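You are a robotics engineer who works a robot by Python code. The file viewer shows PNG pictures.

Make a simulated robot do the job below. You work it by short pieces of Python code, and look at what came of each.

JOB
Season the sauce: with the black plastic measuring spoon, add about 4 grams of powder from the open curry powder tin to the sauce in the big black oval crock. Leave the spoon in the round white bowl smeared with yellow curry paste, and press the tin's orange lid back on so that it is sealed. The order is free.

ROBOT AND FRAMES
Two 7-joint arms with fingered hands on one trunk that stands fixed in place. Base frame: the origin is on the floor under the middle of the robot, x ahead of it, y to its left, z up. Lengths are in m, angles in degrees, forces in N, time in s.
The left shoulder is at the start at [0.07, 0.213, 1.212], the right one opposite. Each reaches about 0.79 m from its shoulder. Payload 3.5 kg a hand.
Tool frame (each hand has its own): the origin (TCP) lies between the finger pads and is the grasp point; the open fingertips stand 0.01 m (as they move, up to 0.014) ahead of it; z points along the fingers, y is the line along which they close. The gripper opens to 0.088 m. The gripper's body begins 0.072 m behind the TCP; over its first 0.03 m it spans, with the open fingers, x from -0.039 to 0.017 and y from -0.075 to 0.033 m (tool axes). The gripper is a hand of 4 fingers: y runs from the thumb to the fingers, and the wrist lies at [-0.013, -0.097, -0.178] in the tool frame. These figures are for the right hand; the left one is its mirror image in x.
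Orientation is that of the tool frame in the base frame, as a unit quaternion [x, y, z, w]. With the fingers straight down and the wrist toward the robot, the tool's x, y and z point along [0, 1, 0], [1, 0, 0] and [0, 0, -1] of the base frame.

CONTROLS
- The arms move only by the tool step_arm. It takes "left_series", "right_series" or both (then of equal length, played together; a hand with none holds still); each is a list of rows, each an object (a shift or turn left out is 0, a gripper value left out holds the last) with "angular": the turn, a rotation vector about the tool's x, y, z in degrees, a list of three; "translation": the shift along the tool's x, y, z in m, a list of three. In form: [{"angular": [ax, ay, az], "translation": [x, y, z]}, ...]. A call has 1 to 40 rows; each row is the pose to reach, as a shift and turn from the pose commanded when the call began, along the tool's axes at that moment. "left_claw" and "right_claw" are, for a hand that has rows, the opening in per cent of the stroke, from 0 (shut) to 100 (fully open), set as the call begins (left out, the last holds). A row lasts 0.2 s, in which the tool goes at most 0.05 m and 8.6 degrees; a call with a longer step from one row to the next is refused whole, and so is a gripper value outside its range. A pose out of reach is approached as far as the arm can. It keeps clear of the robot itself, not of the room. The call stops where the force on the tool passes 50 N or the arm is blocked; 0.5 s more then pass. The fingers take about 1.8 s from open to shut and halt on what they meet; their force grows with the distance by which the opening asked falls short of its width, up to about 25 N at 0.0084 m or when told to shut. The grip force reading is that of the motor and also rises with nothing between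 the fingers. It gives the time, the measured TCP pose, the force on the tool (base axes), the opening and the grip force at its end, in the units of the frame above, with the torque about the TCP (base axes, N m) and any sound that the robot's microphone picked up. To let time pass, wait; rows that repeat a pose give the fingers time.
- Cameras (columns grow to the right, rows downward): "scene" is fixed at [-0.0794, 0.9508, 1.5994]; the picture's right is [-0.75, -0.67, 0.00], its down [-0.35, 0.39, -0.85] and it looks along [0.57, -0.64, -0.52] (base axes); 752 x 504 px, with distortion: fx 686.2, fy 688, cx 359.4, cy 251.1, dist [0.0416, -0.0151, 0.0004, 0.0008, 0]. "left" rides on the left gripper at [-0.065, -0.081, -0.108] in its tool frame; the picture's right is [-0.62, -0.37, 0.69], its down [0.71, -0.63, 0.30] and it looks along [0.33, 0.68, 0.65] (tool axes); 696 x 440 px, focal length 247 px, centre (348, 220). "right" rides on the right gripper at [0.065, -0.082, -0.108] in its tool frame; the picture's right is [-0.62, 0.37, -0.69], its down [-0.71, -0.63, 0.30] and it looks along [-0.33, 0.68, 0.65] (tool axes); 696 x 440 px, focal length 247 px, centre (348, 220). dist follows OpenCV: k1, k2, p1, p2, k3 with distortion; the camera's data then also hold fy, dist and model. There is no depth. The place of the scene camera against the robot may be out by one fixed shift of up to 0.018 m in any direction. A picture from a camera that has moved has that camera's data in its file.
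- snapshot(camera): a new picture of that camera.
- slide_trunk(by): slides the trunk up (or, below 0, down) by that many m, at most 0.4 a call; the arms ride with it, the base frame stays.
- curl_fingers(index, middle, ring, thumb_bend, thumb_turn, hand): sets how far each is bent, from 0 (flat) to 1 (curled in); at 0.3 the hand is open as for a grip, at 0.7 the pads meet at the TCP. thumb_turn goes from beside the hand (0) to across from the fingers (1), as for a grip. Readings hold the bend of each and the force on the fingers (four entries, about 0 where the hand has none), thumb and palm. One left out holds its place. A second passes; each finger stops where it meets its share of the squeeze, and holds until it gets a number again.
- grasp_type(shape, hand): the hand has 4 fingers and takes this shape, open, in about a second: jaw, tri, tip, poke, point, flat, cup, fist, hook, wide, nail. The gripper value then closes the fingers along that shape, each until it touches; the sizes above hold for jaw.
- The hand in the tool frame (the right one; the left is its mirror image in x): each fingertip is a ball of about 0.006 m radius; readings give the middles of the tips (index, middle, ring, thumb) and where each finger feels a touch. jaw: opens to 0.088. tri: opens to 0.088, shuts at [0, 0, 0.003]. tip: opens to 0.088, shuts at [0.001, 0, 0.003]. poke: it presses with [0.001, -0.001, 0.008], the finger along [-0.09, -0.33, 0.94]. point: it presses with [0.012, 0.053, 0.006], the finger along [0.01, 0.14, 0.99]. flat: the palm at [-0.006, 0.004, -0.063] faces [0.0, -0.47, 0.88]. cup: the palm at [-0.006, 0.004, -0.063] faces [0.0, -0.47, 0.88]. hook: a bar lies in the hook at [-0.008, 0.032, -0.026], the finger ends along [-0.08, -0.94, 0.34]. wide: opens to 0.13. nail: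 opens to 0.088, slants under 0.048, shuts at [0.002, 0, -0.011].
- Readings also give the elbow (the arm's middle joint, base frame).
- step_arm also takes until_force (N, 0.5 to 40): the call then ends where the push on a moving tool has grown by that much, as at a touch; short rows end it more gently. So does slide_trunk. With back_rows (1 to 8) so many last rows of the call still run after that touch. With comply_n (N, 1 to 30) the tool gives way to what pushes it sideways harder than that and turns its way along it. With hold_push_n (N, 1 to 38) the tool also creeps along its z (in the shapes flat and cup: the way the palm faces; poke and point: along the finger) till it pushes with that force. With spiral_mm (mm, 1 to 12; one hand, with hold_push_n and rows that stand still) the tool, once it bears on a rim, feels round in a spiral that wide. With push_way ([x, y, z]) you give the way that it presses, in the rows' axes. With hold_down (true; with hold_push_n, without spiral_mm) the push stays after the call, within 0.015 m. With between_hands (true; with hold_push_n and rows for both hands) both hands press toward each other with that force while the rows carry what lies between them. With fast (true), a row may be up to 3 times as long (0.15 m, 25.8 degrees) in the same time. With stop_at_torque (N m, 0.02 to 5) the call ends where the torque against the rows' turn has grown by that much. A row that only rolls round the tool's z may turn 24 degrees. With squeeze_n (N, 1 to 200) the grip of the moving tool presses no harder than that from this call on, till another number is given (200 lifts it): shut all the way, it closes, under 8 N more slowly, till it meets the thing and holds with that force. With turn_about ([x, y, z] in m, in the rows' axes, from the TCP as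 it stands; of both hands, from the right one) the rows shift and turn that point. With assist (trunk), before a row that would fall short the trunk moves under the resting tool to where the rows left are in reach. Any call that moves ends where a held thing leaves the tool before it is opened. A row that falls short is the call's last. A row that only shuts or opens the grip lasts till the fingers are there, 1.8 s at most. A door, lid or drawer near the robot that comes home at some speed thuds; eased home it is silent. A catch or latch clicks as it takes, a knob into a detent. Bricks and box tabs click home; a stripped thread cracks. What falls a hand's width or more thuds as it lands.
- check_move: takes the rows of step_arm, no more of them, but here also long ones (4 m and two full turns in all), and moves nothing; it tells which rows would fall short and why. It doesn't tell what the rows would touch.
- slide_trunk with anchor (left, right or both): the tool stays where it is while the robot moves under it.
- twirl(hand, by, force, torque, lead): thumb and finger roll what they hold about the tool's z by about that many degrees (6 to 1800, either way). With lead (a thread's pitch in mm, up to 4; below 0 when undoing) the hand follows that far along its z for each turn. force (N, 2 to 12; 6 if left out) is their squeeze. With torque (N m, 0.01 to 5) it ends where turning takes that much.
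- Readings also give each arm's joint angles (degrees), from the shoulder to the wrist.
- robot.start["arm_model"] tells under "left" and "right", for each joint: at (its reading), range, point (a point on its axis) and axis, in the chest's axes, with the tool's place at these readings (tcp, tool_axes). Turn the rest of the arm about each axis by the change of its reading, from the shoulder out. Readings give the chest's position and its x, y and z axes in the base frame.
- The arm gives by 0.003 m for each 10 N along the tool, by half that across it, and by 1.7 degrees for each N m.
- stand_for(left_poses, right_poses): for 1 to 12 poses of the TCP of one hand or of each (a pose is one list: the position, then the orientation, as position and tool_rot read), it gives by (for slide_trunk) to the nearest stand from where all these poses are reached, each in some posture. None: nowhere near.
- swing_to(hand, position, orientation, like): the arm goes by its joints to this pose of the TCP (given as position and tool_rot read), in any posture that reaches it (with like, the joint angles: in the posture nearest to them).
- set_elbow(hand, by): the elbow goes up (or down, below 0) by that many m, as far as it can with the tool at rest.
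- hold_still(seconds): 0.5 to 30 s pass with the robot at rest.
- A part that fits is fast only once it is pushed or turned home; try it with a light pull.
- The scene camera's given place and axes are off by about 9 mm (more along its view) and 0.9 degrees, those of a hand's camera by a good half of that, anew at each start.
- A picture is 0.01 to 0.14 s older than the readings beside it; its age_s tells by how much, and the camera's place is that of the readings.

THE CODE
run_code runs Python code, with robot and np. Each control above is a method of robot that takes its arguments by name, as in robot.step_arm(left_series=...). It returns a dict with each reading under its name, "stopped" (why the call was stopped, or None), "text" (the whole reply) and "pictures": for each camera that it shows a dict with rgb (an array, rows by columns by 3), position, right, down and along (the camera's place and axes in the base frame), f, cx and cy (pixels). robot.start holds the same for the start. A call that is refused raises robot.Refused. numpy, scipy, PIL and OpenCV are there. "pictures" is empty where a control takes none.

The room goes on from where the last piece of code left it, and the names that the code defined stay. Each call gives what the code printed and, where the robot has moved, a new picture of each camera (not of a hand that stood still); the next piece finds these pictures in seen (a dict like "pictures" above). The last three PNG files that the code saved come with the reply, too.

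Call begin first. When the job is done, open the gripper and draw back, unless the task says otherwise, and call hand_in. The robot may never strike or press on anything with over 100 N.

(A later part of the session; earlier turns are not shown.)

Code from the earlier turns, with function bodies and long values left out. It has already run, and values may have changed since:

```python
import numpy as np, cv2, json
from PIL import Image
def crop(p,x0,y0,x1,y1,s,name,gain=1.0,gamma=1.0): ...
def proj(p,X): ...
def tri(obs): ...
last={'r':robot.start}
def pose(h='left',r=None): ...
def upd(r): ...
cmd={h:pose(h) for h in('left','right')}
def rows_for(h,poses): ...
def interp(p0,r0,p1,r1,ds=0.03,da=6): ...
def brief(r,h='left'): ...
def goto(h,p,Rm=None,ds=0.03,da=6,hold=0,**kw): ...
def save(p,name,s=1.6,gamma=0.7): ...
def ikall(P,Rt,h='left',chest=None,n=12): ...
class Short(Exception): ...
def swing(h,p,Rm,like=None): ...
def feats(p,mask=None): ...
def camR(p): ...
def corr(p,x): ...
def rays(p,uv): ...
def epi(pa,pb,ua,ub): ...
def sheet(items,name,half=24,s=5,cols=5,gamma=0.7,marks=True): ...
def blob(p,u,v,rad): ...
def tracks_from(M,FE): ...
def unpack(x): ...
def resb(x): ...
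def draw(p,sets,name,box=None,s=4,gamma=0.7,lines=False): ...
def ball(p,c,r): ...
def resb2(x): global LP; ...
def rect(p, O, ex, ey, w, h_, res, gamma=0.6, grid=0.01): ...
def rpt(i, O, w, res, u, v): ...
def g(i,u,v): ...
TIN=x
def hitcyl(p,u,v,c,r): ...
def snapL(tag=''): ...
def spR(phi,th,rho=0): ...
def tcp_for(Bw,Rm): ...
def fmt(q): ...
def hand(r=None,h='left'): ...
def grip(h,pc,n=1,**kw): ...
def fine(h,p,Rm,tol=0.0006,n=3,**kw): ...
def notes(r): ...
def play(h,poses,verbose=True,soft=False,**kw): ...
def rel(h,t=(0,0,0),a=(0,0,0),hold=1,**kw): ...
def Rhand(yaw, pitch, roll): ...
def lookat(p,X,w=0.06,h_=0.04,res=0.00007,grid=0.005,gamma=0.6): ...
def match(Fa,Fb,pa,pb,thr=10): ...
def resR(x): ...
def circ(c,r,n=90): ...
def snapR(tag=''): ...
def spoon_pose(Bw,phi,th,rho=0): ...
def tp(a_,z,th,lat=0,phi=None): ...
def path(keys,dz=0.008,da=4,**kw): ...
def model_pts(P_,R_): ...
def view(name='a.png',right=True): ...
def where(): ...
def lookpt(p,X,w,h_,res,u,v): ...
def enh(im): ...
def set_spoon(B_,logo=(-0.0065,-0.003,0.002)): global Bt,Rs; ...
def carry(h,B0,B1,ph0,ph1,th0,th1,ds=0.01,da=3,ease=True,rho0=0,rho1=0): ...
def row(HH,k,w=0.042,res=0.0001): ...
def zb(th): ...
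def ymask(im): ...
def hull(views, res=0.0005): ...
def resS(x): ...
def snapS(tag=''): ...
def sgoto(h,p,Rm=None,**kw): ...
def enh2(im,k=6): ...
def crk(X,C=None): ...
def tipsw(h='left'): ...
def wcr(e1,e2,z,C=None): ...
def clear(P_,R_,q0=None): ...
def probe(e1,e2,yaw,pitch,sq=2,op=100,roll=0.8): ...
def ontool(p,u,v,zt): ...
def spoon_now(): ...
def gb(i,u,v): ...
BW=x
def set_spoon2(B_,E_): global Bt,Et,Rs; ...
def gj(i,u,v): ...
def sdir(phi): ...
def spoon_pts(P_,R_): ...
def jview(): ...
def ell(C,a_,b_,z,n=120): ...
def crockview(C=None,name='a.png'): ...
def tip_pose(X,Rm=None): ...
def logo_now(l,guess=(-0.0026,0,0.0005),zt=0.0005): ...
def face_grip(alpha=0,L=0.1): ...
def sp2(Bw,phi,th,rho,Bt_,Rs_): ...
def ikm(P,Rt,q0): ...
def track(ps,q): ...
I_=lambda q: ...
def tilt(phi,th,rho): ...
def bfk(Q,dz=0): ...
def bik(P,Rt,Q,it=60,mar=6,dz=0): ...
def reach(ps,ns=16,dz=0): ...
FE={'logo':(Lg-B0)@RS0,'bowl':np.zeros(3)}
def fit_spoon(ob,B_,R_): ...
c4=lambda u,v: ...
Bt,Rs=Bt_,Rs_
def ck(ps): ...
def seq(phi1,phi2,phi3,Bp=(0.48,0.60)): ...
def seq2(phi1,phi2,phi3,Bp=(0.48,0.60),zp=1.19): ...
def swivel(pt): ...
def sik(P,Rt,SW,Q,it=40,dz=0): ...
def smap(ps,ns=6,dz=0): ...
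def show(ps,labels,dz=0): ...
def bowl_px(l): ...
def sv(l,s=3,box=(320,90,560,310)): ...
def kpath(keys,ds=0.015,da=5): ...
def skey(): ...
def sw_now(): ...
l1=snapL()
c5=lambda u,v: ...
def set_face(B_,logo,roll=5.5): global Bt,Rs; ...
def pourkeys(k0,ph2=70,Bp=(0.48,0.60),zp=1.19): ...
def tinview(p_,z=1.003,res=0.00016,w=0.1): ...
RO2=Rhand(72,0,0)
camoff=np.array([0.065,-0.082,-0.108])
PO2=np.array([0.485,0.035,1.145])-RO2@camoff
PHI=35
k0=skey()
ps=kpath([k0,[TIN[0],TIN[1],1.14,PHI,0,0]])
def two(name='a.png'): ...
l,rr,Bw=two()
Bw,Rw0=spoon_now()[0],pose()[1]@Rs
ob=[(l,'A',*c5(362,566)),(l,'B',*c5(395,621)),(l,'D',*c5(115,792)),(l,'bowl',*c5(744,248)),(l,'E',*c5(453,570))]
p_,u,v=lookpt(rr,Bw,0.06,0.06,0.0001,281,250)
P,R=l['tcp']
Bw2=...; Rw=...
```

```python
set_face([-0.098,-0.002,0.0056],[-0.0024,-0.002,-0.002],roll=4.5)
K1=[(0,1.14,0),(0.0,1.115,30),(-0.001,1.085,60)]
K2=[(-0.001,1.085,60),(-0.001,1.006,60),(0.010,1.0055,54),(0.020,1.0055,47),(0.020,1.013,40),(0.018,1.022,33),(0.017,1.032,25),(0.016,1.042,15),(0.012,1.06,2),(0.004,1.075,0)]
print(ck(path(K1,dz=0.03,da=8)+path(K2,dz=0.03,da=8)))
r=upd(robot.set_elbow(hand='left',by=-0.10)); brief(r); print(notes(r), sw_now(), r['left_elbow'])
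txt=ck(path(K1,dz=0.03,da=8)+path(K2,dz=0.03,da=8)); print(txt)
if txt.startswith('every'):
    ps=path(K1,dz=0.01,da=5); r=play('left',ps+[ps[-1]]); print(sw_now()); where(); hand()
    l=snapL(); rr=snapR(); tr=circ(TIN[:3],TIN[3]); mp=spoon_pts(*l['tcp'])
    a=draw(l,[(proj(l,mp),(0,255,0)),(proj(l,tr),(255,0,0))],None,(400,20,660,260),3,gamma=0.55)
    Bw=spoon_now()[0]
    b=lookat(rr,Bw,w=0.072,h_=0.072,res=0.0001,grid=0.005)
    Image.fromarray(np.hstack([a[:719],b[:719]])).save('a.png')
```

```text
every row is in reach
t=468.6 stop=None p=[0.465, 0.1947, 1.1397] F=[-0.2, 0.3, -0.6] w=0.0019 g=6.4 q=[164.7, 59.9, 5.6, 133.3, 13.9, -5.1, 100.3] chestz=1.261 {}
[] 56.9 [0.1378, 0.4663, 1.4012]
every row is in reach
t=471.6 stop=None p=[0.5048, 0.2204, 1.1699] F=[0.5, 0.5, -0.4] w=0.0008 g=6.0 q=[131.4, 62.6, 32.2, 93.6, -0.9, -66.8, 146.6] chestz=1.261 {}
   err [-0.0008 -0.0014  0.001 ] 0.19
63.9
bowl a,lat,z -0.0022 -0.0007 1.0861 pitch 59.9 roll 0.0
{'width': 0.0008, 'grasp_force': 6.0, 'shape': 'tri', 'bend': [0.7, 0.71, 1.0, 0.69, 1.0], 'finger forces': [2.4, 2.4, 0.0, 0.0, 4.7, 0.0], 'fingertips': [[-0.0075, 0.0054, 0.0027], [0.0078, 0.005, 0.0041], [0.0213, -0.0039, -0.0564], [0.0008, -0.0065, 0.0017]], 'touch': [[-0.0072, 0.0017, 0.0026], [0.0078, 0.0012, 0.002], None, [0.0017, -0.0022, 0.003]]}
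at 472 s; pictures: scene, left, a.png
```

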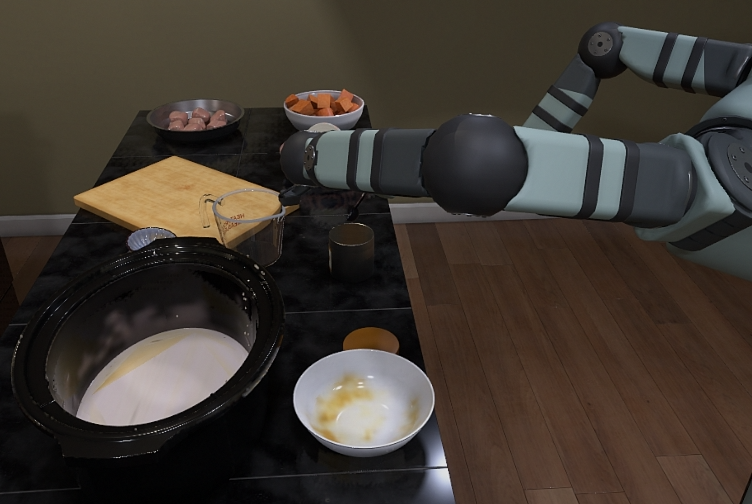

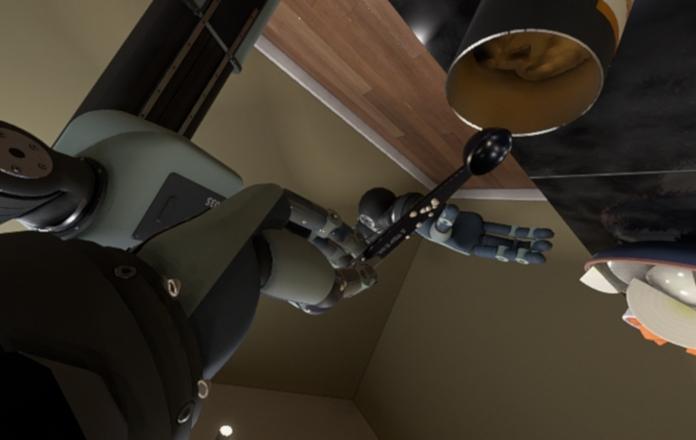

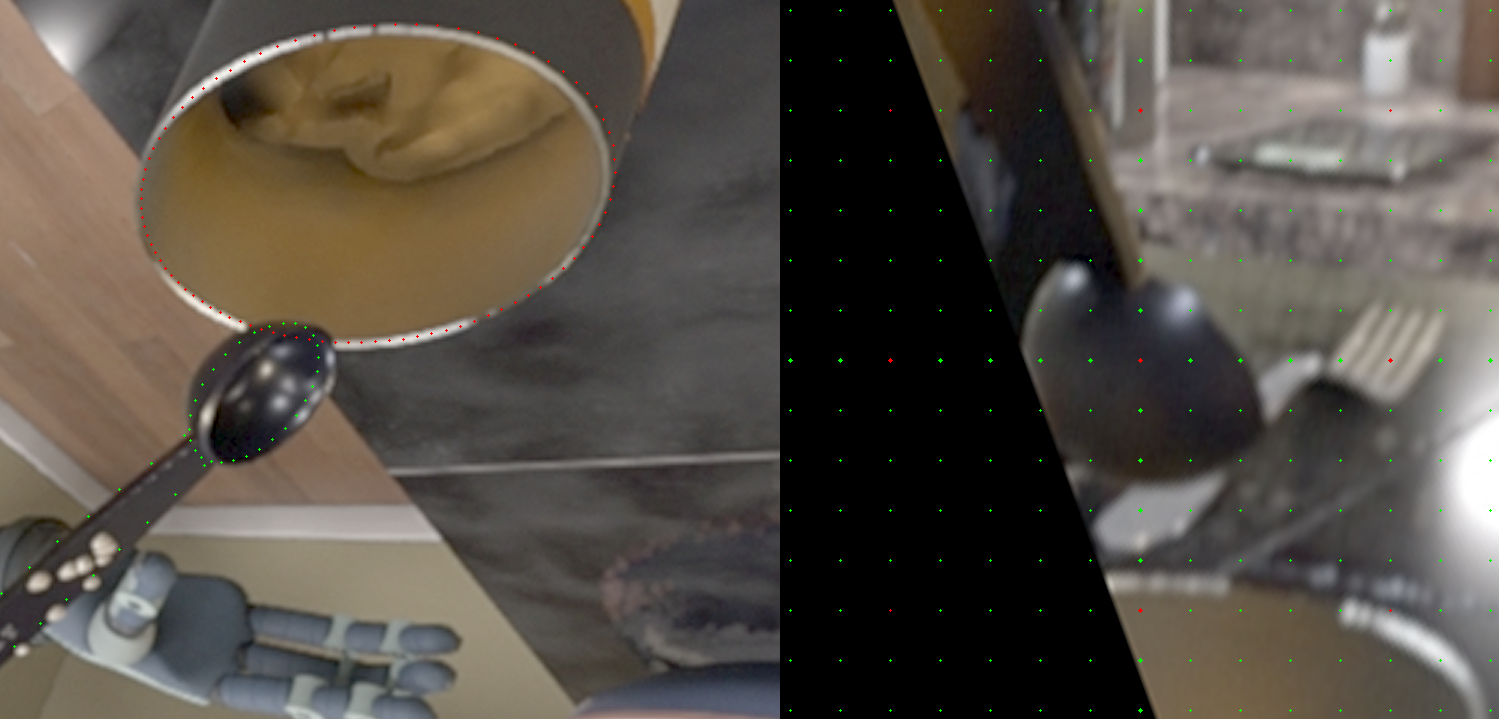

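```python
ps=path(K2[:2],dz=0.006); r=play('left',ps,until_force=3); where()
la=snapL()
ps=path(K2[1:4],dz=0.003,da=2.5); r=play('left',ps,until_force=3); where(); hand()
ps=path(K2[3:],dz=0.004,da=3); r=play('left',ps+[ps[-1]],until_force=3); where(); hand(); print(sw_now())
l=snapL(); rr=snapR(); Bw=spoon_now()[0]
a=draw(l,[],None,(420,70,580,210),5,gamma=0.6)
b=lookat(rr,Bw,w=0.07,h_=0.0701,res=0.0001,grid=0.005)
Image.fromarray(np.hstack([a[:700],b[:700]])).save('a.png')
draw(la,[],'b.png',(380,60,620,260),4,gamma=0.55);
```

```text
t=475.2 stop=None p=[0.5064, 0.2206, 1.0883] F=[-0.4, 0.6, 0.5] w=0.0008 g=5.8 q=[117.7, 60.8, 32.6, 90.7, -6.8, -63.3, 140.3] chestz=1.2599 {}
   err [ 0.0008 -0.0012 -0.0016] 0.25
bowl a,lat,z -0.0007 -0.0015 1.0046 pitch 59.8 roll -0.1
t=477.4 stop=None p=[0.5077, 0.2237, 1.0754] F=[-0.7, 0.1, 0.5] w=0.0001 g=5.8 q=[124.8, 58.7, 23.9, 95.4, -4.2, -53.8, 128.0] chestz=1.2599 {}
   err [-0.0007 -0.     -0.0004] 0.44
bowl a,lat,z 0.0195 0.0004 1.0052 pitch 47.0 roll 0.3
{'width': 0.0001, 'grasp_force': 5.8, 'shape': 'tri', 'bend': [0.7, 0.7, 1.0, 0.7, 1.0], 'finger forces': [2.6, 2.4, 0.0, 0.0, 5.0, 0.0], 'fingertips': [[-0.0072, 0.0044, 0.0036], [0.0073, 0.0055, 0.0028], [0.0213, -0.0039, -0.0564], [0.0017, -0.0062, 0.0031]], 'touch': [[-0.0064, 0.0017, 0.0023], [0.0073, 0.0007, 0.0035], None, [0.0016, -0.0016, 0.0038]]}
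t=482.4 stop=None p=[0.4711, 0.1973, 1.0725] F=[-0.2, -0.4, -0.3] w=0.0008 g=6.1 q=[147.8, 58.7, 3.9, 128.8, 0.8, -1.8, 90.8] chestz=1.2602 {}
   err [ 0.0001 -0.0003 -0.0003] 0.2
bowl a,lat,z 0.0039 -0.0006 1.0747 pitch -0.0 roll -0.0
{'width': 0.0008, 'grasp_force': 6.1, 'shape': 'tri', 'bend': [0.7, 0.7, 1.0, 0.69, 1.0], 'finger forces': [2.5, 2.3, 0.0, 0.0, 4.6, 0.0], 'fingertips': [[-0.0072, 0.0044, 0.0036], [0.0073, 0.0055, 0.0028], [0.0213, -0.0039, -0.0564], [0.0004, -0.0054, 0.0021]], 'touch': [[-0.008, 0.0009, 0.003], [0.0066, 0.0011, 0.001], None, [0.0009, -0.0023, 0.0016]]}
51.2
at 482 s; pictures: scene, left, a.png, b.png
```

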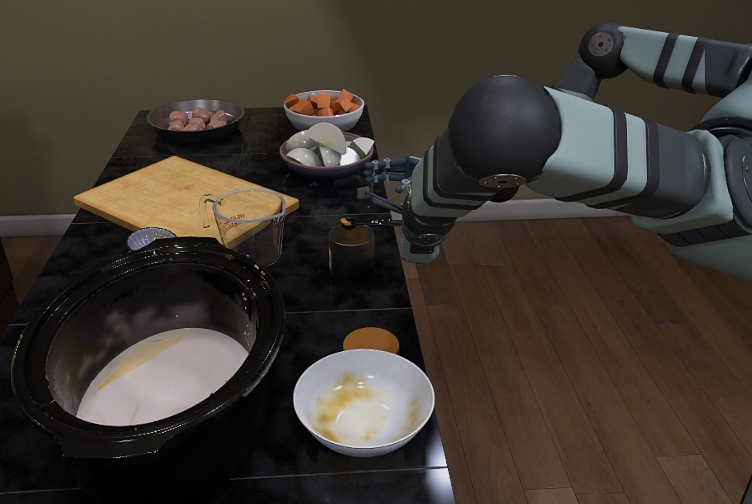

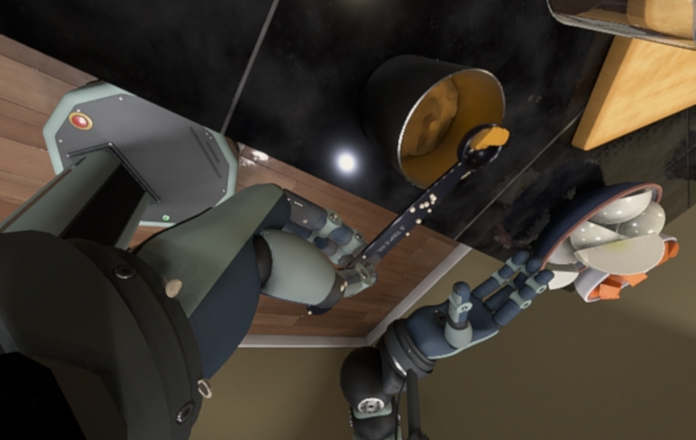

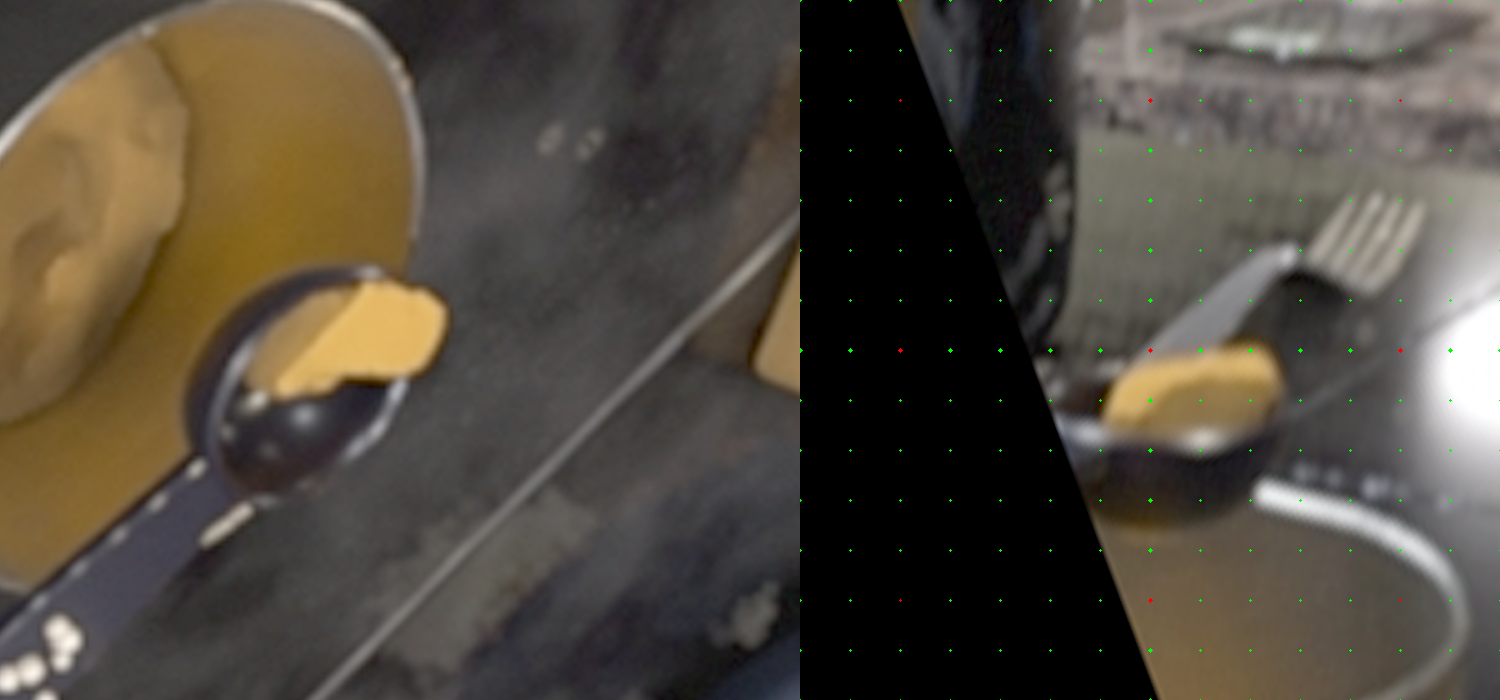

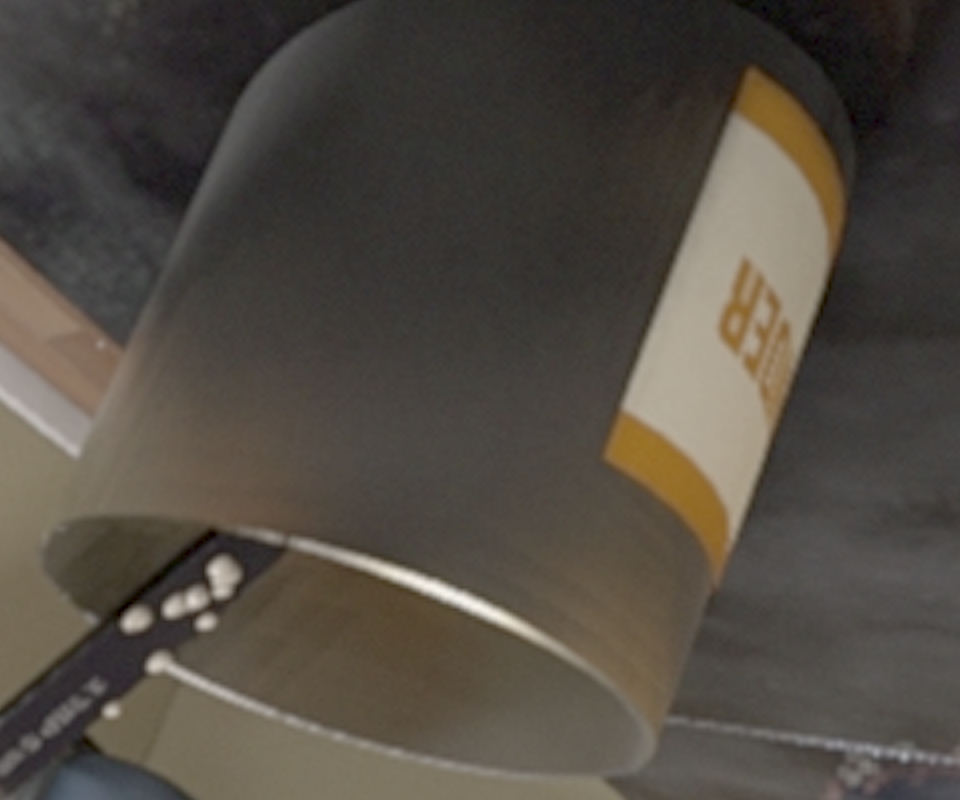

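```python
V1=(l,rr,snapS())
RO3=Rhand(86,0,0); PO3=np.array([0.505,0.03,1.125])-RO3@camoff; print(PO3)
txt=robot.check_move(right_series=rows_for('right',[(PO3,RO3)]))['text'][:120]; print(txt)
ps=path([(0.004,1.075,0),(0,1.12,-2)],dz=0.006); 
pr=interp(*cmd['right'],PO3,RO3,0.03,6); n=len(ps)+1
pr=pr+[pr[-1]]*(n-len(pr)); ps=ps+[ps[-1]]
r=upd(robot.step_arm(left_series=rows_for('left',ps),right_series=rows_for('right',pr))); cmd['left']=ps[-1]; cmd['right']=pr[-1]; brief(r); print(notes(r))
l=snapL(); rr=snapR(); s=snapS(); Bw=spoon_now()[0]; V2=(l,rr,s)
Image.fromarray(np.hstack([lookat(p_,Bw,w=0.05,h_=0.05,res=0.0001,grid=0.005) for p_ in V2])).save('a.png')
print([(p_['position']-Bw).round(3) for p_ in V2])
```

```text
[0.5943 0.132  1.06  ]
every row is in reach
right fingertips at the last pose, as now bent (base frame): [[0.644, 0.131, 1.065], [0.645, 0.132
t=484.5 stop=None p=[0.4668, 0.1959, 1.1147] F=[-0.3, -0.4, -0.5] w=0.0002 g=5.2 q=[159.0, 57.4, 1.5, 132.0, 4.9, -3.3, 95.1] chestz=1.2602 {}
[]
[array([-0.102,  0.068,  0.093]), array([-0.034, -0.221, -0.   ]), array([-0.623,  0.692,  0.498])]
at 485 s; pictures: scene, right, left, a.png
```

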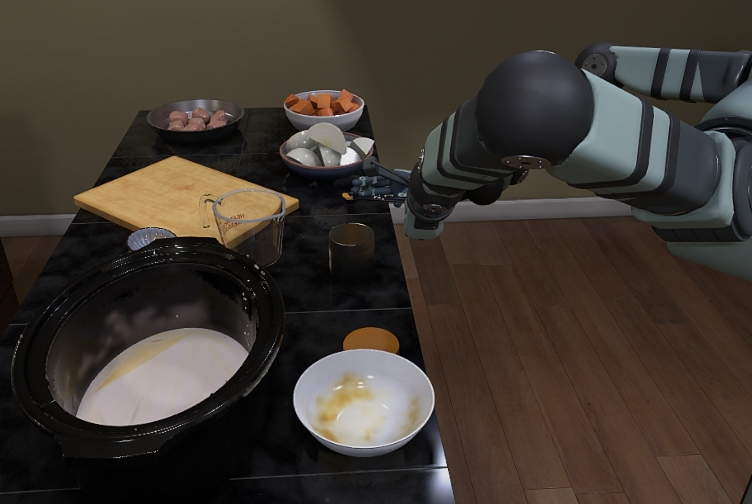

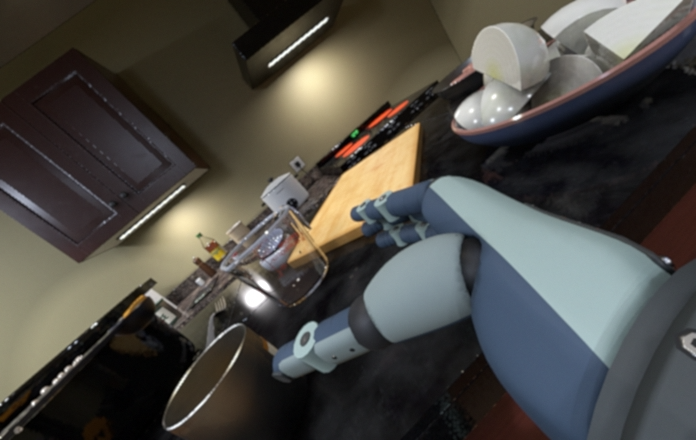

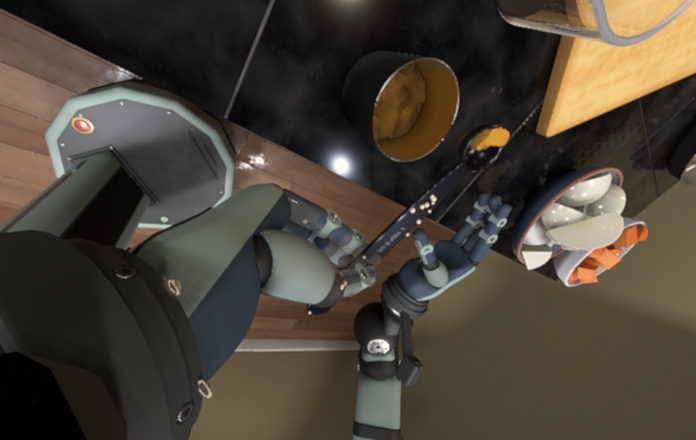

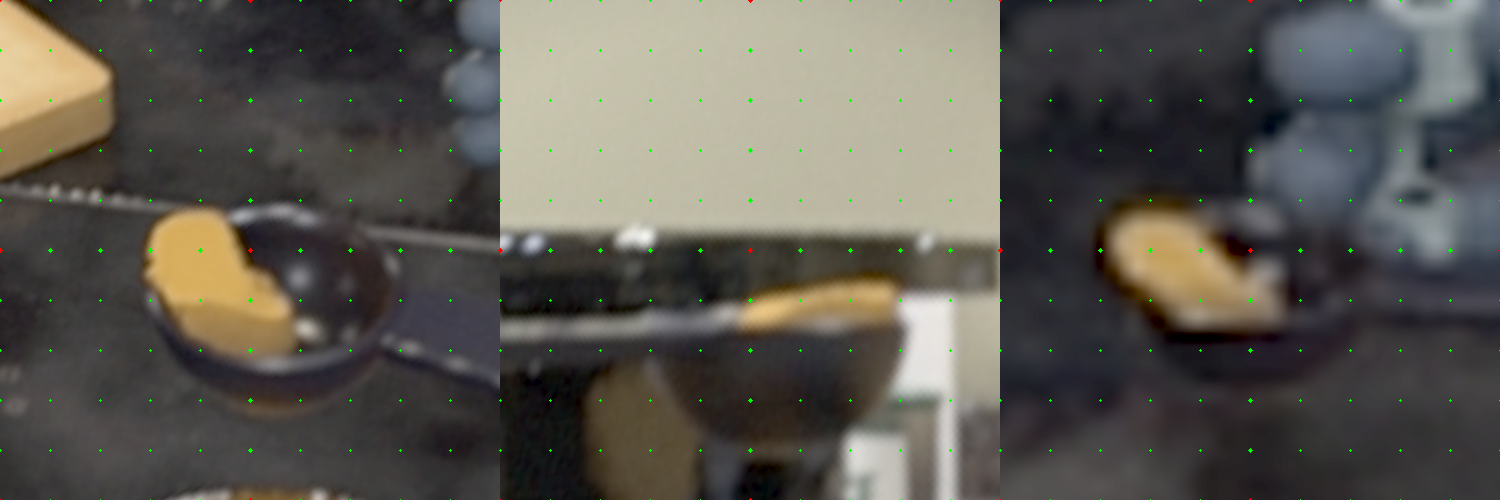

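```python
o1=lookpt(l,Bw,0.05,0.05,0.0001,272,288); o2=lookpt(rr,Bw,0.05,0.05,0.0001,275,320)
Xb,res=tri([o1,o2]); P,R=l['tcp']; print(Xb,res,R.T@(Xb-P))
set_face(R.T@(Xb-P),[-0.0024,-0.002,-0.002],roll=4.5)
k0=skey(); print(np.round(k0,3))
ps=kpath([k0,[TIN[0],TIN[1],1.125,35,-4,0]],ds=0.005,da=2); play('left',ps)
r=upd(robot.set_elbow(hand='left',by=0.10)); brief(r); print(notes(r), sw_now(), r['left_elbow']); hand()
def carrykeys(k0,ph2=70,Bp=(0.48,0.605),zp=1.215):
    return [k0,[0.547,0.27,1.18,37,-4,0],[0.54,0.36,zp,44,-4,0],[0.51,0.48,zp,56,-4,0],[*Bp,zp,ph2,-4,0]]
def rollkeys(ph2=70,Bp=(0.48,0.605),zp=1.215):
    return [[*Bp,zp,ph2,-4,0],[*Bp,zp-0.01,ph2-8,0,-20],[*Bp,zp-0.025,ph2-20,0,-45],[*Bp,zp-0.035,ph2-35,0,-70],[*Bp,zp-0.04,ph2-55,0,-100],[*Bp,zp-0.04,ph2-70,0,-130]]
k0=skey()
for ph2 in (65,72):
    print(ph2,ck(kpath(carrykeys(k0,ph2),ds=0.04,da=8)+kpath(rollkeys(ph2),ds=0.04,da=8)))
l=snapL(); Image.fromarray(sv(l)).save('a.png')
```

```text
[0.5477 0.2499 1.113 ] [0.0004 0.0004] [-0.0966  0.0048  0.0101]
[ 0.549  0.249  1.113 32.56   2.291 -0.101]
t=485.7 stop=None p=[0.4689, 0.1964, 1.1163] F=[-0.1, -0.9, 0.5] w=0.0002 g=5.8 q=[159.1, 57.3, 1.2, 135.5, 4.6, 6.2, 92.4] chestz=1.2602 {}
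   err [-0.      0.0005  0.0004] 0.31
t=487.2 stop=None p=[0.469, 0.1949, 1.115] F=[0.0, -0.3, 0.2] w=0.0002 g=6.1 q=[148.9, 16.8, -25.4, 135.0, -46.6, 7.8, 99.0] chestz=1.2584 {}
[] 8.5 [0.2365, 0.3074, 1.4864]
{'width': 0.0002, 'grasp_force': 6.1, 'shape': 'tri', 'bend': [0.7, 0.7, 1.0, 0.7, 1.0], 'finger forces': [2.2, 2.3, 0.0, 0.0, 4.5, 0.0], 'fingertips': [[-0.0072, 0.0044, 0.0036], [0.0073, 0.0055, 0.0028], [0.0213, -0.0039, -0.0564], [0.0004, -0.0054, 0.0021]], 'touch': [[-0.0064, 0.0021, 0.0025], [0.0071, 0.0008, 0.003], None, [0.0012, -0.002, 0.0029]]}
65 every row is in reach
72 every row is in reach
at 487 s; pictures: scene, left, a.png
```

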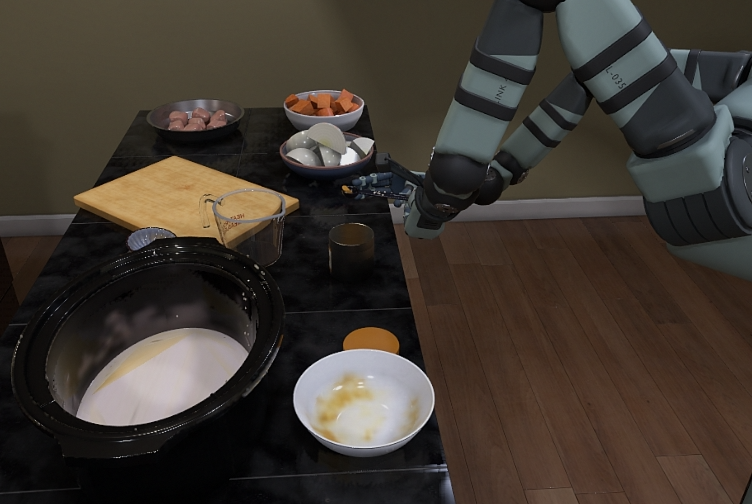

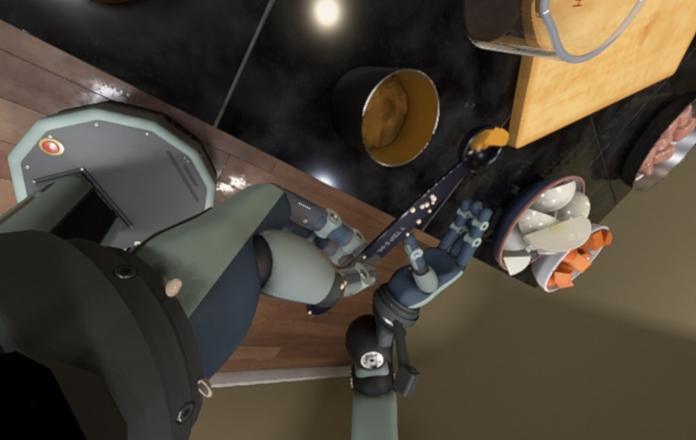

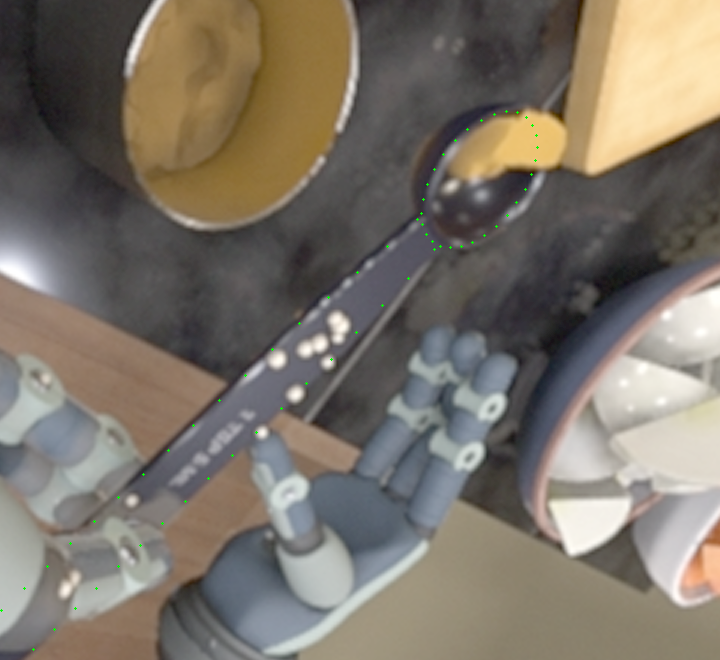

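```python
ck_=carrykeys(skey(),70)
ps=kpath(ck_[:3],ds=0.011,da=3); r=play('left',ps); print(len(ps),sw_now()); hand(); l1=snapL()
def orange(l):
    u,v=bowl_px(l);im=l['rgb'][int(v)-28:int(v)+20,int(u)-22:int(u)+32].astype(int);return int(((im[...,0]>150)&(im[...,0]-im[...,2]>80)).sum())
print('orange',orange(l),orange(l1))
if last['r']['left_finger forces'][4]>3:
    ps=kpath(ck_[2:],ds=0.012,da=3); r=play('left',ps+[ps[-1]]); print(len(ps),sw_now()); hand()
l2=snapL(); print(orange(l2))
Image.fromarray(np.hstack([sv(x) for x in (l1,l2)])).save('a.png')
print(ck(kpath(rollkeys(70),ds=0.04,da=8)))
```

```text
t=490.7 stop=None p=[0.4706, 0.2909, 1.2068] F=[-0.4, 0.2, 0.5] w=0.0001 g=5.9 q=[159.6, 7.5, -48.1, 128.6, -59.7, -8.6, 113.0] chestz=1.2597 {}
   err [-0.0012 -0.0003  0.0009] 0.48
15 -3.8
{'width': 0.0001, 'grasp_force': 5.9, 'shape': 'tri', 'bend': [0.7, 0.7, 1.0, 0.7, 1.0], 'finger forces': [2.1, 2.5, 0.0, 0.0, 4.5, 0.1], 'fingertips': [[-0.0072, 0.0044, 0.0036], [0.0073, 0.0055, 0.0028], [0.0213, -0.0039, -0.0564], [0.0004, -0.0054, 0.0021]], 'touch': [[-0.0071, 0.0019, 0.0026], [0.0074, 0.0007, 0.0018], None, [0.0024, -0.0016, 0.0027]]}
orange 438 1144
t=495.7 stop=None p=[0.4497, 0.513, 1.2085] F=[0.1, -0.8, 0.5] w=0.0002 g=6.2 q=[155.8, 22.1, -68.7, 109.1, -63.1, -8.2, 125.3] chestz=1.26 {}
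   err [ 0.0008 -0.0003  0.0026] 0.29
22 -6.6
{'width': 0.0002, 'grasp_force': 6.2, 'shape': 'tri', 'bend': [0.7, 0.7, 1.0, 0.71, 1.0], 'finger forces': [2.1, 2.2, 0.0, 0.0, 4.2, 0.0], 'fingertips': [[-0.0072, 0.0044, 0.0036], [0.0073, 0.0055, 0.0028], [0.0213, -0.0039, -0.0564], [0.0013, -0.0075, 0.0025]], 'touch': [[-0.0078, 0.001, 0.0032], [0.0073, 0.0018, 0.0027], None, [0.0009, -0.0021, 0.0032]]}
435
every row is in reach
at 496 s; pictures: scene, left, a.png
```

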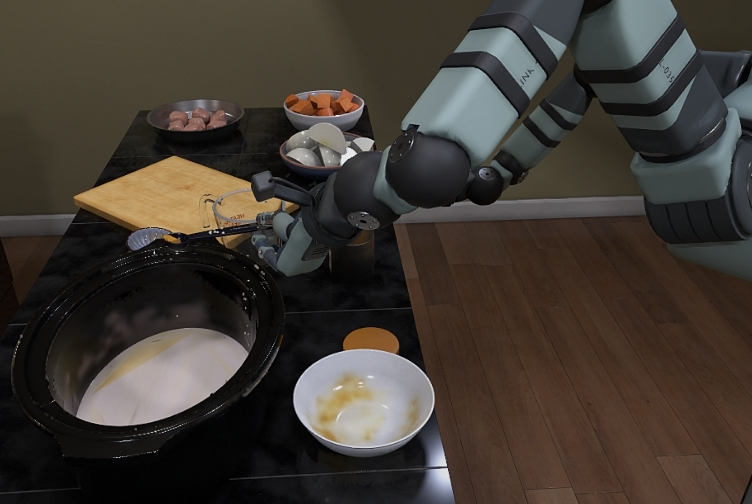

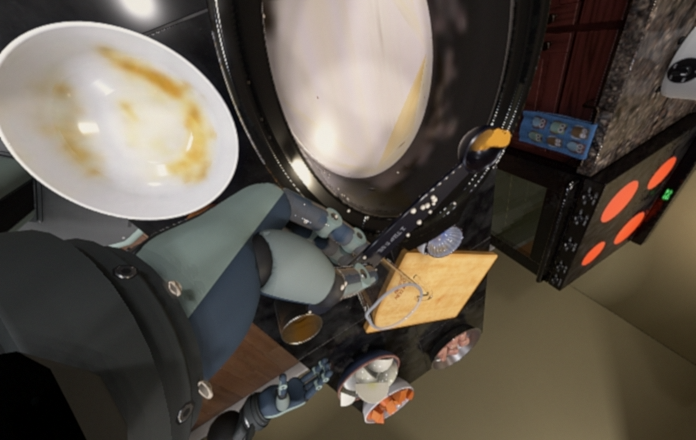

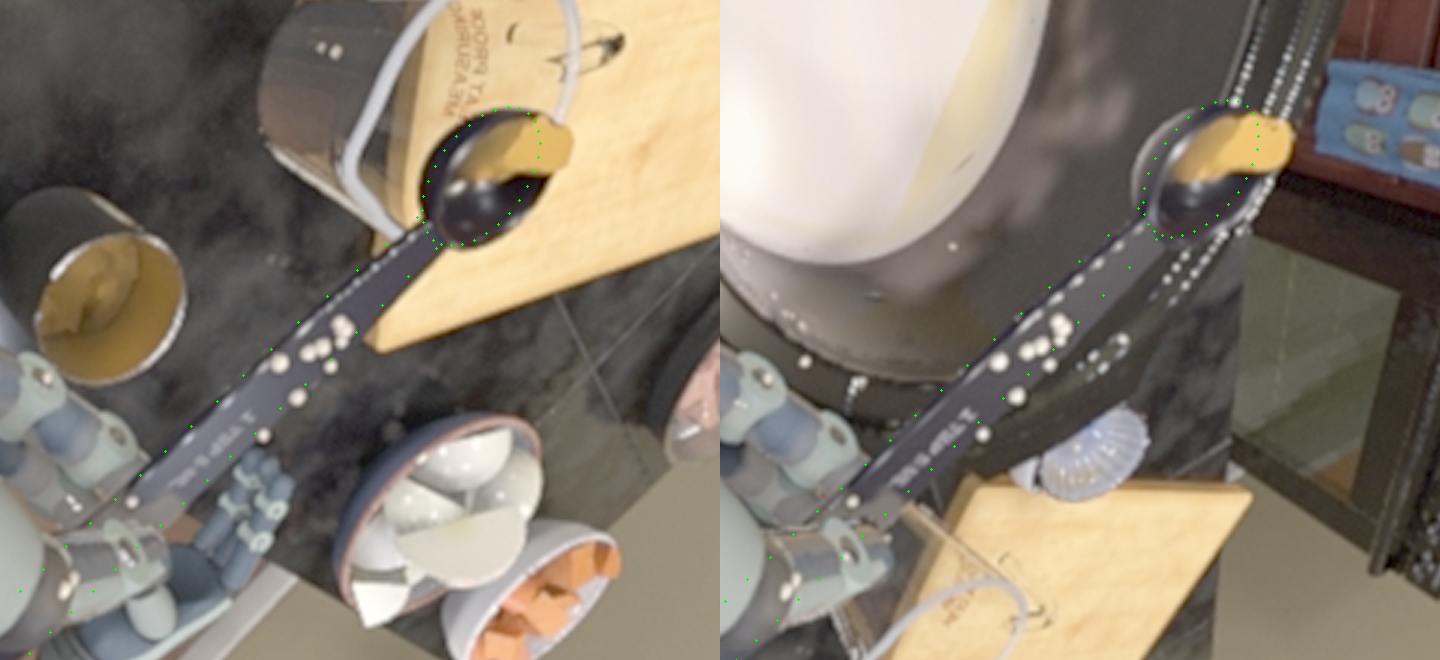

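```python
rk=rollkeys(70); ims=[]
for a_,b_ in ((0,4),(3,5),(4,6)):
    ps=kpath(rk[a_:b_],ds=0.01,da=5); r=play('left',ps); hand(); l=snapL(); ims.append(sv(l,2.2)); print(sw_now(),orange(l))
    if last['r']['left_finger forces'][4]<3: break
Image.fromarray(np.hstack(ims)).save('a.png')
s=snapS(); crop(s,40,160,340,440,3,'b.png',gamma=0.8)
```

```text
t=499.5 stop=None p=[0.4001, 0.5516, 1.1785] F=[-0.1, -0.1, -0.1] w=0.0012 g=5.8 q=[126.6, -1.7, -82.8, 92.2, -53.7, -37.6, 106.6] chestz=1.2584 {}
   err [0.0006 0.0012 0.0013] 0.2
{'width': 0.0012, 'grasp_force': 5.8, 'shape': 'tri', 'bend': [0.7, 0.71, 1.0, 0.69, 1.0], 'finger forces': [2.3, 2.2, 0.0, 0.0, 4.4, 0.0], 'fingertips': [[-0.0072, 0.0044, 0.0036], [0.0066, 0.0052, 0.0016], [0.0213, -0.0039, -0.0564], [-0.0001, -0.007, 0.0023]], 'touch': [[-0.0077, 0.0011, 0.0028], [0.0074, 0.0005, 0.0028], None, [-0.0002, -0.0021, 0.0022]]}
-51.0 232
t=501.6 stop=None p=[0.3849, 0.5825, 1.1756] F=[-0.6, 0.4, -0.5] w=0.001 g=6.2 q=[106.6, -16.4, -93.7, 108.8, -38.8, -12.1, 84.8] chestz=1.258 {}
   err [-0.0005  0.0001  0.0023] 0.48
{'width': 0.001, 'grasp_force': 6.2, 'shape': 'tri', 'bend': [0.71, 0.7, 1.0, 0.7, 1.0], 'finger forces': [2.1, 2.2, 0.0, 0.0, 4.4, 0.0], 'fingertips': [[-0.0072, 0.0044, 0.0036], [0.0078, 0.0051, 0.0031], [0.0213, -0.0039, -0.0564], [0.0009, -0.0058, 0.0019]], 'touch': [[-0.0073, 0.0013, 0.003], [0.0074, 0.0011, 0.0019], None, [0.0014, -0.0017, 0.0022]]}
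-76.1 0
t=503.5 stop=None p=[0.3811, 0.6075, 1.176] F=[-0.2, 0.7, -0.1] w=0.001 g=6.3 q=[86.1, -23.3, -94.4, 122.4, -12.8, 17.5, 91.2] chestz=1.248 {}
   err [-0.0017 -0.0006  0.0011] 0.29
{'width': 0.001, 'grasp_force': 6.3, 'shape': 'tri', 'bend': [0.71, 0.7, 1.0, 0.7, 1.0], 'finger forces': [2.0, 2.2, 0.0, 0.0, 4.4, 0.0], 'fingertips': [[-0.0072, 0.0044, 0.0036], [0.0078, 0.0051, 0.0031], [0.0213, -0.0039, -0.0564], [0.0009, -0.0058, 0.0019]], 'touch': [[-0.0073, 0.0009, 0.0029], [0.0076, 0.0022, 0.0017], None, [0.0013, -0.0022, 0.0025]]}
-92.6 0
at 504 s; pictures: scene, left, a.png, b.png
```

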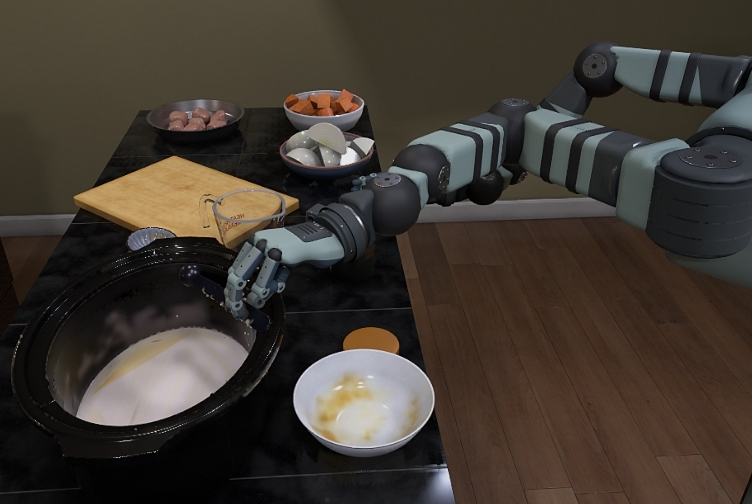

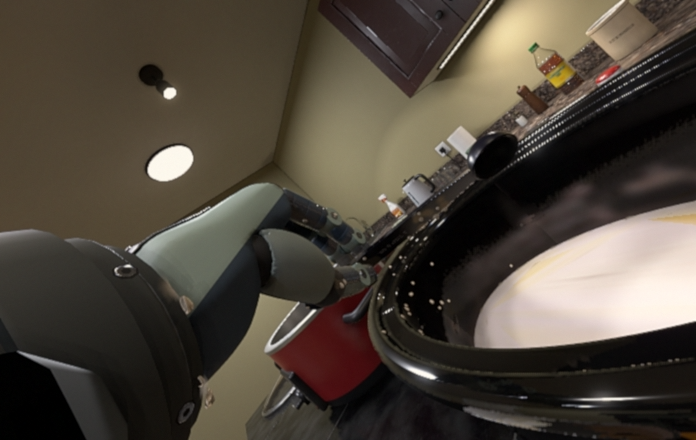

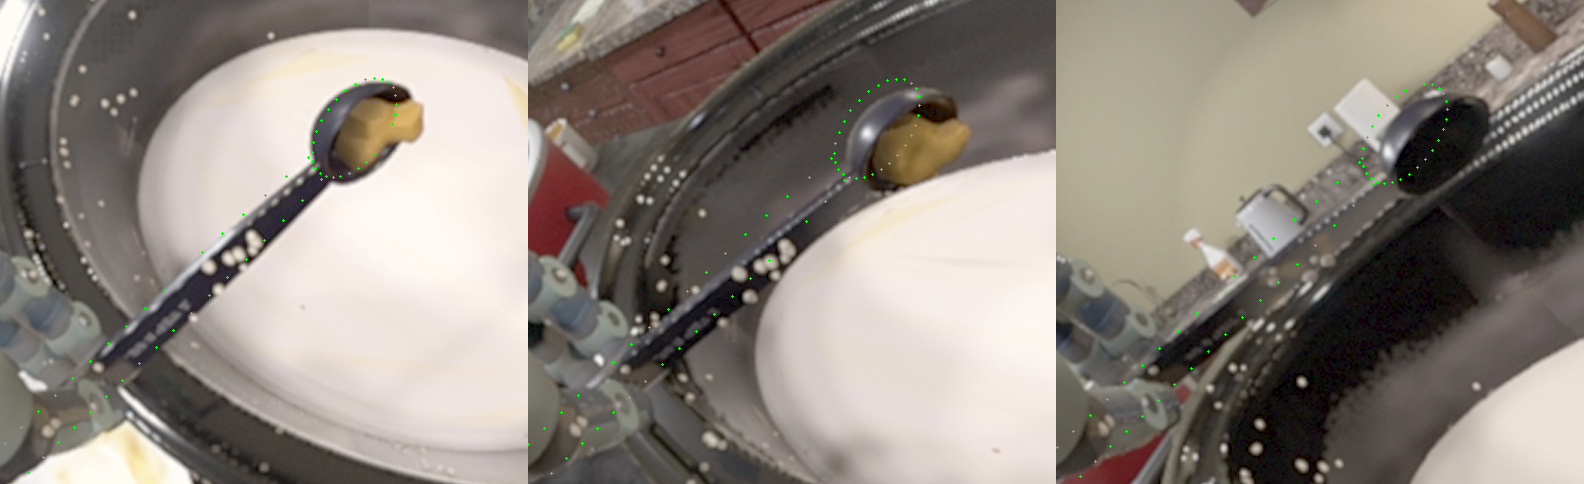

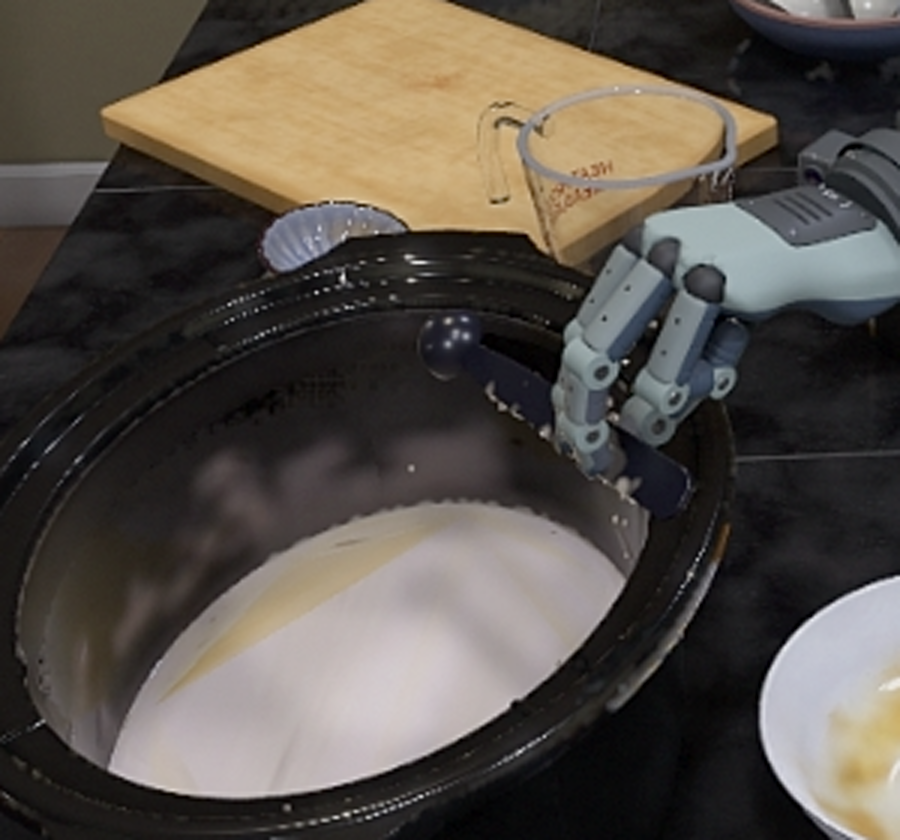

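```python
print(last['r']['left_elbow'],last['r']['right_elbow'],last['r']['trunk travel left (down, up)'])
k0=skey(); print(np.round(k0,3))
print('lift',ck(kpath([k0,[*k0[:2],1.24,*k0[3:]]],ds=0.02)))
print('rollback',ck(kpath([k0,[*k0[:2],1.22,0,0,-90]],ds=0.02,da=8)))
print('rollback2',ck(kpath([k0,[*k0[:2],1.22,-20,0,-90],[0.40,0.50,1.22,-40,0,-90]],ds=0.02,da=8)))
```

```text
[0.3487, 0.1209, 1.2322] [0.3637, -0.1863, 1.2465] [-0.823, 0.017]
[   0.48     0.605    1.175   -0.      -0.    -130.   ]
lift every row is in reach
rollback every row is in reach
rollback2 every row is in reach
at 504 s; pictures: scene
```

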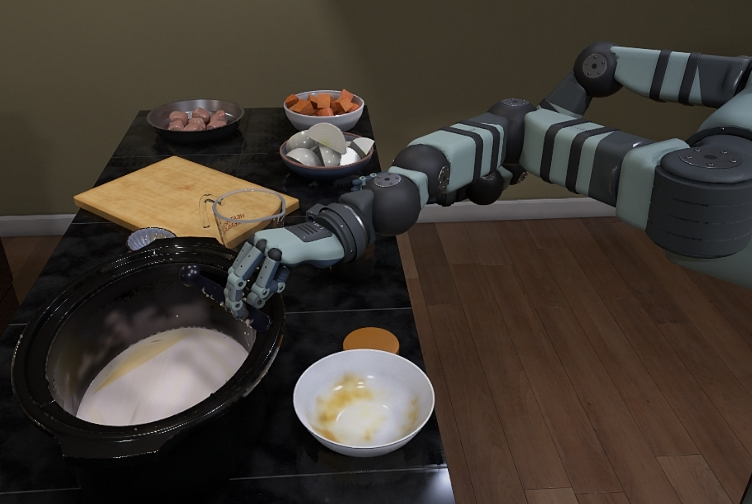

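```python
k1=[0.47,0.595,1.23,0,0,-90]
ps=kpath([k0,[0.48,0.605,1.20,0,0,-120],k1],ds=0.015,da=5); r=play('left',ps); print(sw_now()); hand()
r=upd(robot.set_elbow(hand='left',by=0.2)); brief(r); print(notes(r), sw_now(), r['left_elbow']); hand()
l=snapL(); Image.fromarray(sv(l)).save('a.png')
print(BW)
def bk(a,z,phi=-10,th=22,rho=-90): return [BW[0]+a*np.cos(np.radians(phi)),BW[1]+a*np.sin(np.radians(phi)),z,phi,th,rho]
for ph in (-10,-30,10):
    print(ph,ck(kpath([k1,bk(0.03,1.2,ph,10),bk(0.03,1.1,ph),bk(0.03,1.0,ph)],ds=0.03,da=8)))
```

```text
t=506.4 stop=None p=[0.3713, 0.5965, 1.2296] F=[0.0, 0.0, -0.1] w=0.0009 g=5.9 q=[123.2, -5.3, -98.2, 101.9, -53.2, -13.2, 62.7] chestz=1.2482 {}
   err [-0.0015 -0.0008  0.0017] 0.46
-62.8
{'width': 0.0009, 'grasp_force': 5.9, 'shape': 'tri', 'bend': [0.71, 0.7, 1.0, 0.7, 1.0], 'finger forces': [2.0, 2.1, 0.0, 0.1, 4.3, 0.0], 'fingertips': [[-0.0072, 0.0044, 0.0036], [0.0078, 0.0051, 0.0031], [0.0213, -0.0039, -0.0564], [0.0009, -0.0058, 0.0019]], 'touch': [[-0.0066, 0.0008, 0.0028], [0.0081, 0.0013, 0.0019], None, [0.001, -0.0027, 0.0024]]}
t=508.1 stop=None p=[0.3716, 0.5964, 1.2295] F=[0.3, 0.0, 1.5] w=0.0017 g=6.5 q=[162.2, 5.6, -48.9, 105.2, 12.3, -21.4, 34.4] chestz=1.2482 {}
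['left hand out of reach, approached as far as the arm can: row 1'] -11.7 [0.1765, 0.2661, 1.5204]
{'width': 0.0017, 'grasp_force': 6.5, 'shape': 'tri', 'bend': [0.7, 0.7, 1.0, 0.71, 1.0], 'finger forces': [2.3, 2.4, 0.0, 0.1, 4.7, 0.0], 'fingertips': [[-0.0072, 0.0044, 0.0036], [0.0078, 0.0051, 0.0031], [0.0213, -0.0039, -0.0564], [0.0009, -0.0058, 0.0019]], 'touch': [[-0.0065, 0.0018, 0.0033], [0.0084, 0.0019, 0.0016], None, [0.0004, -0.0014, 0.0016]]}
[0.3064 0.4995 1.0364 0.0814]
-10 every row is in reach
-30 every row is in reach
10 every row is in reach
at 508 s; pictures: scene, left, a.png
```

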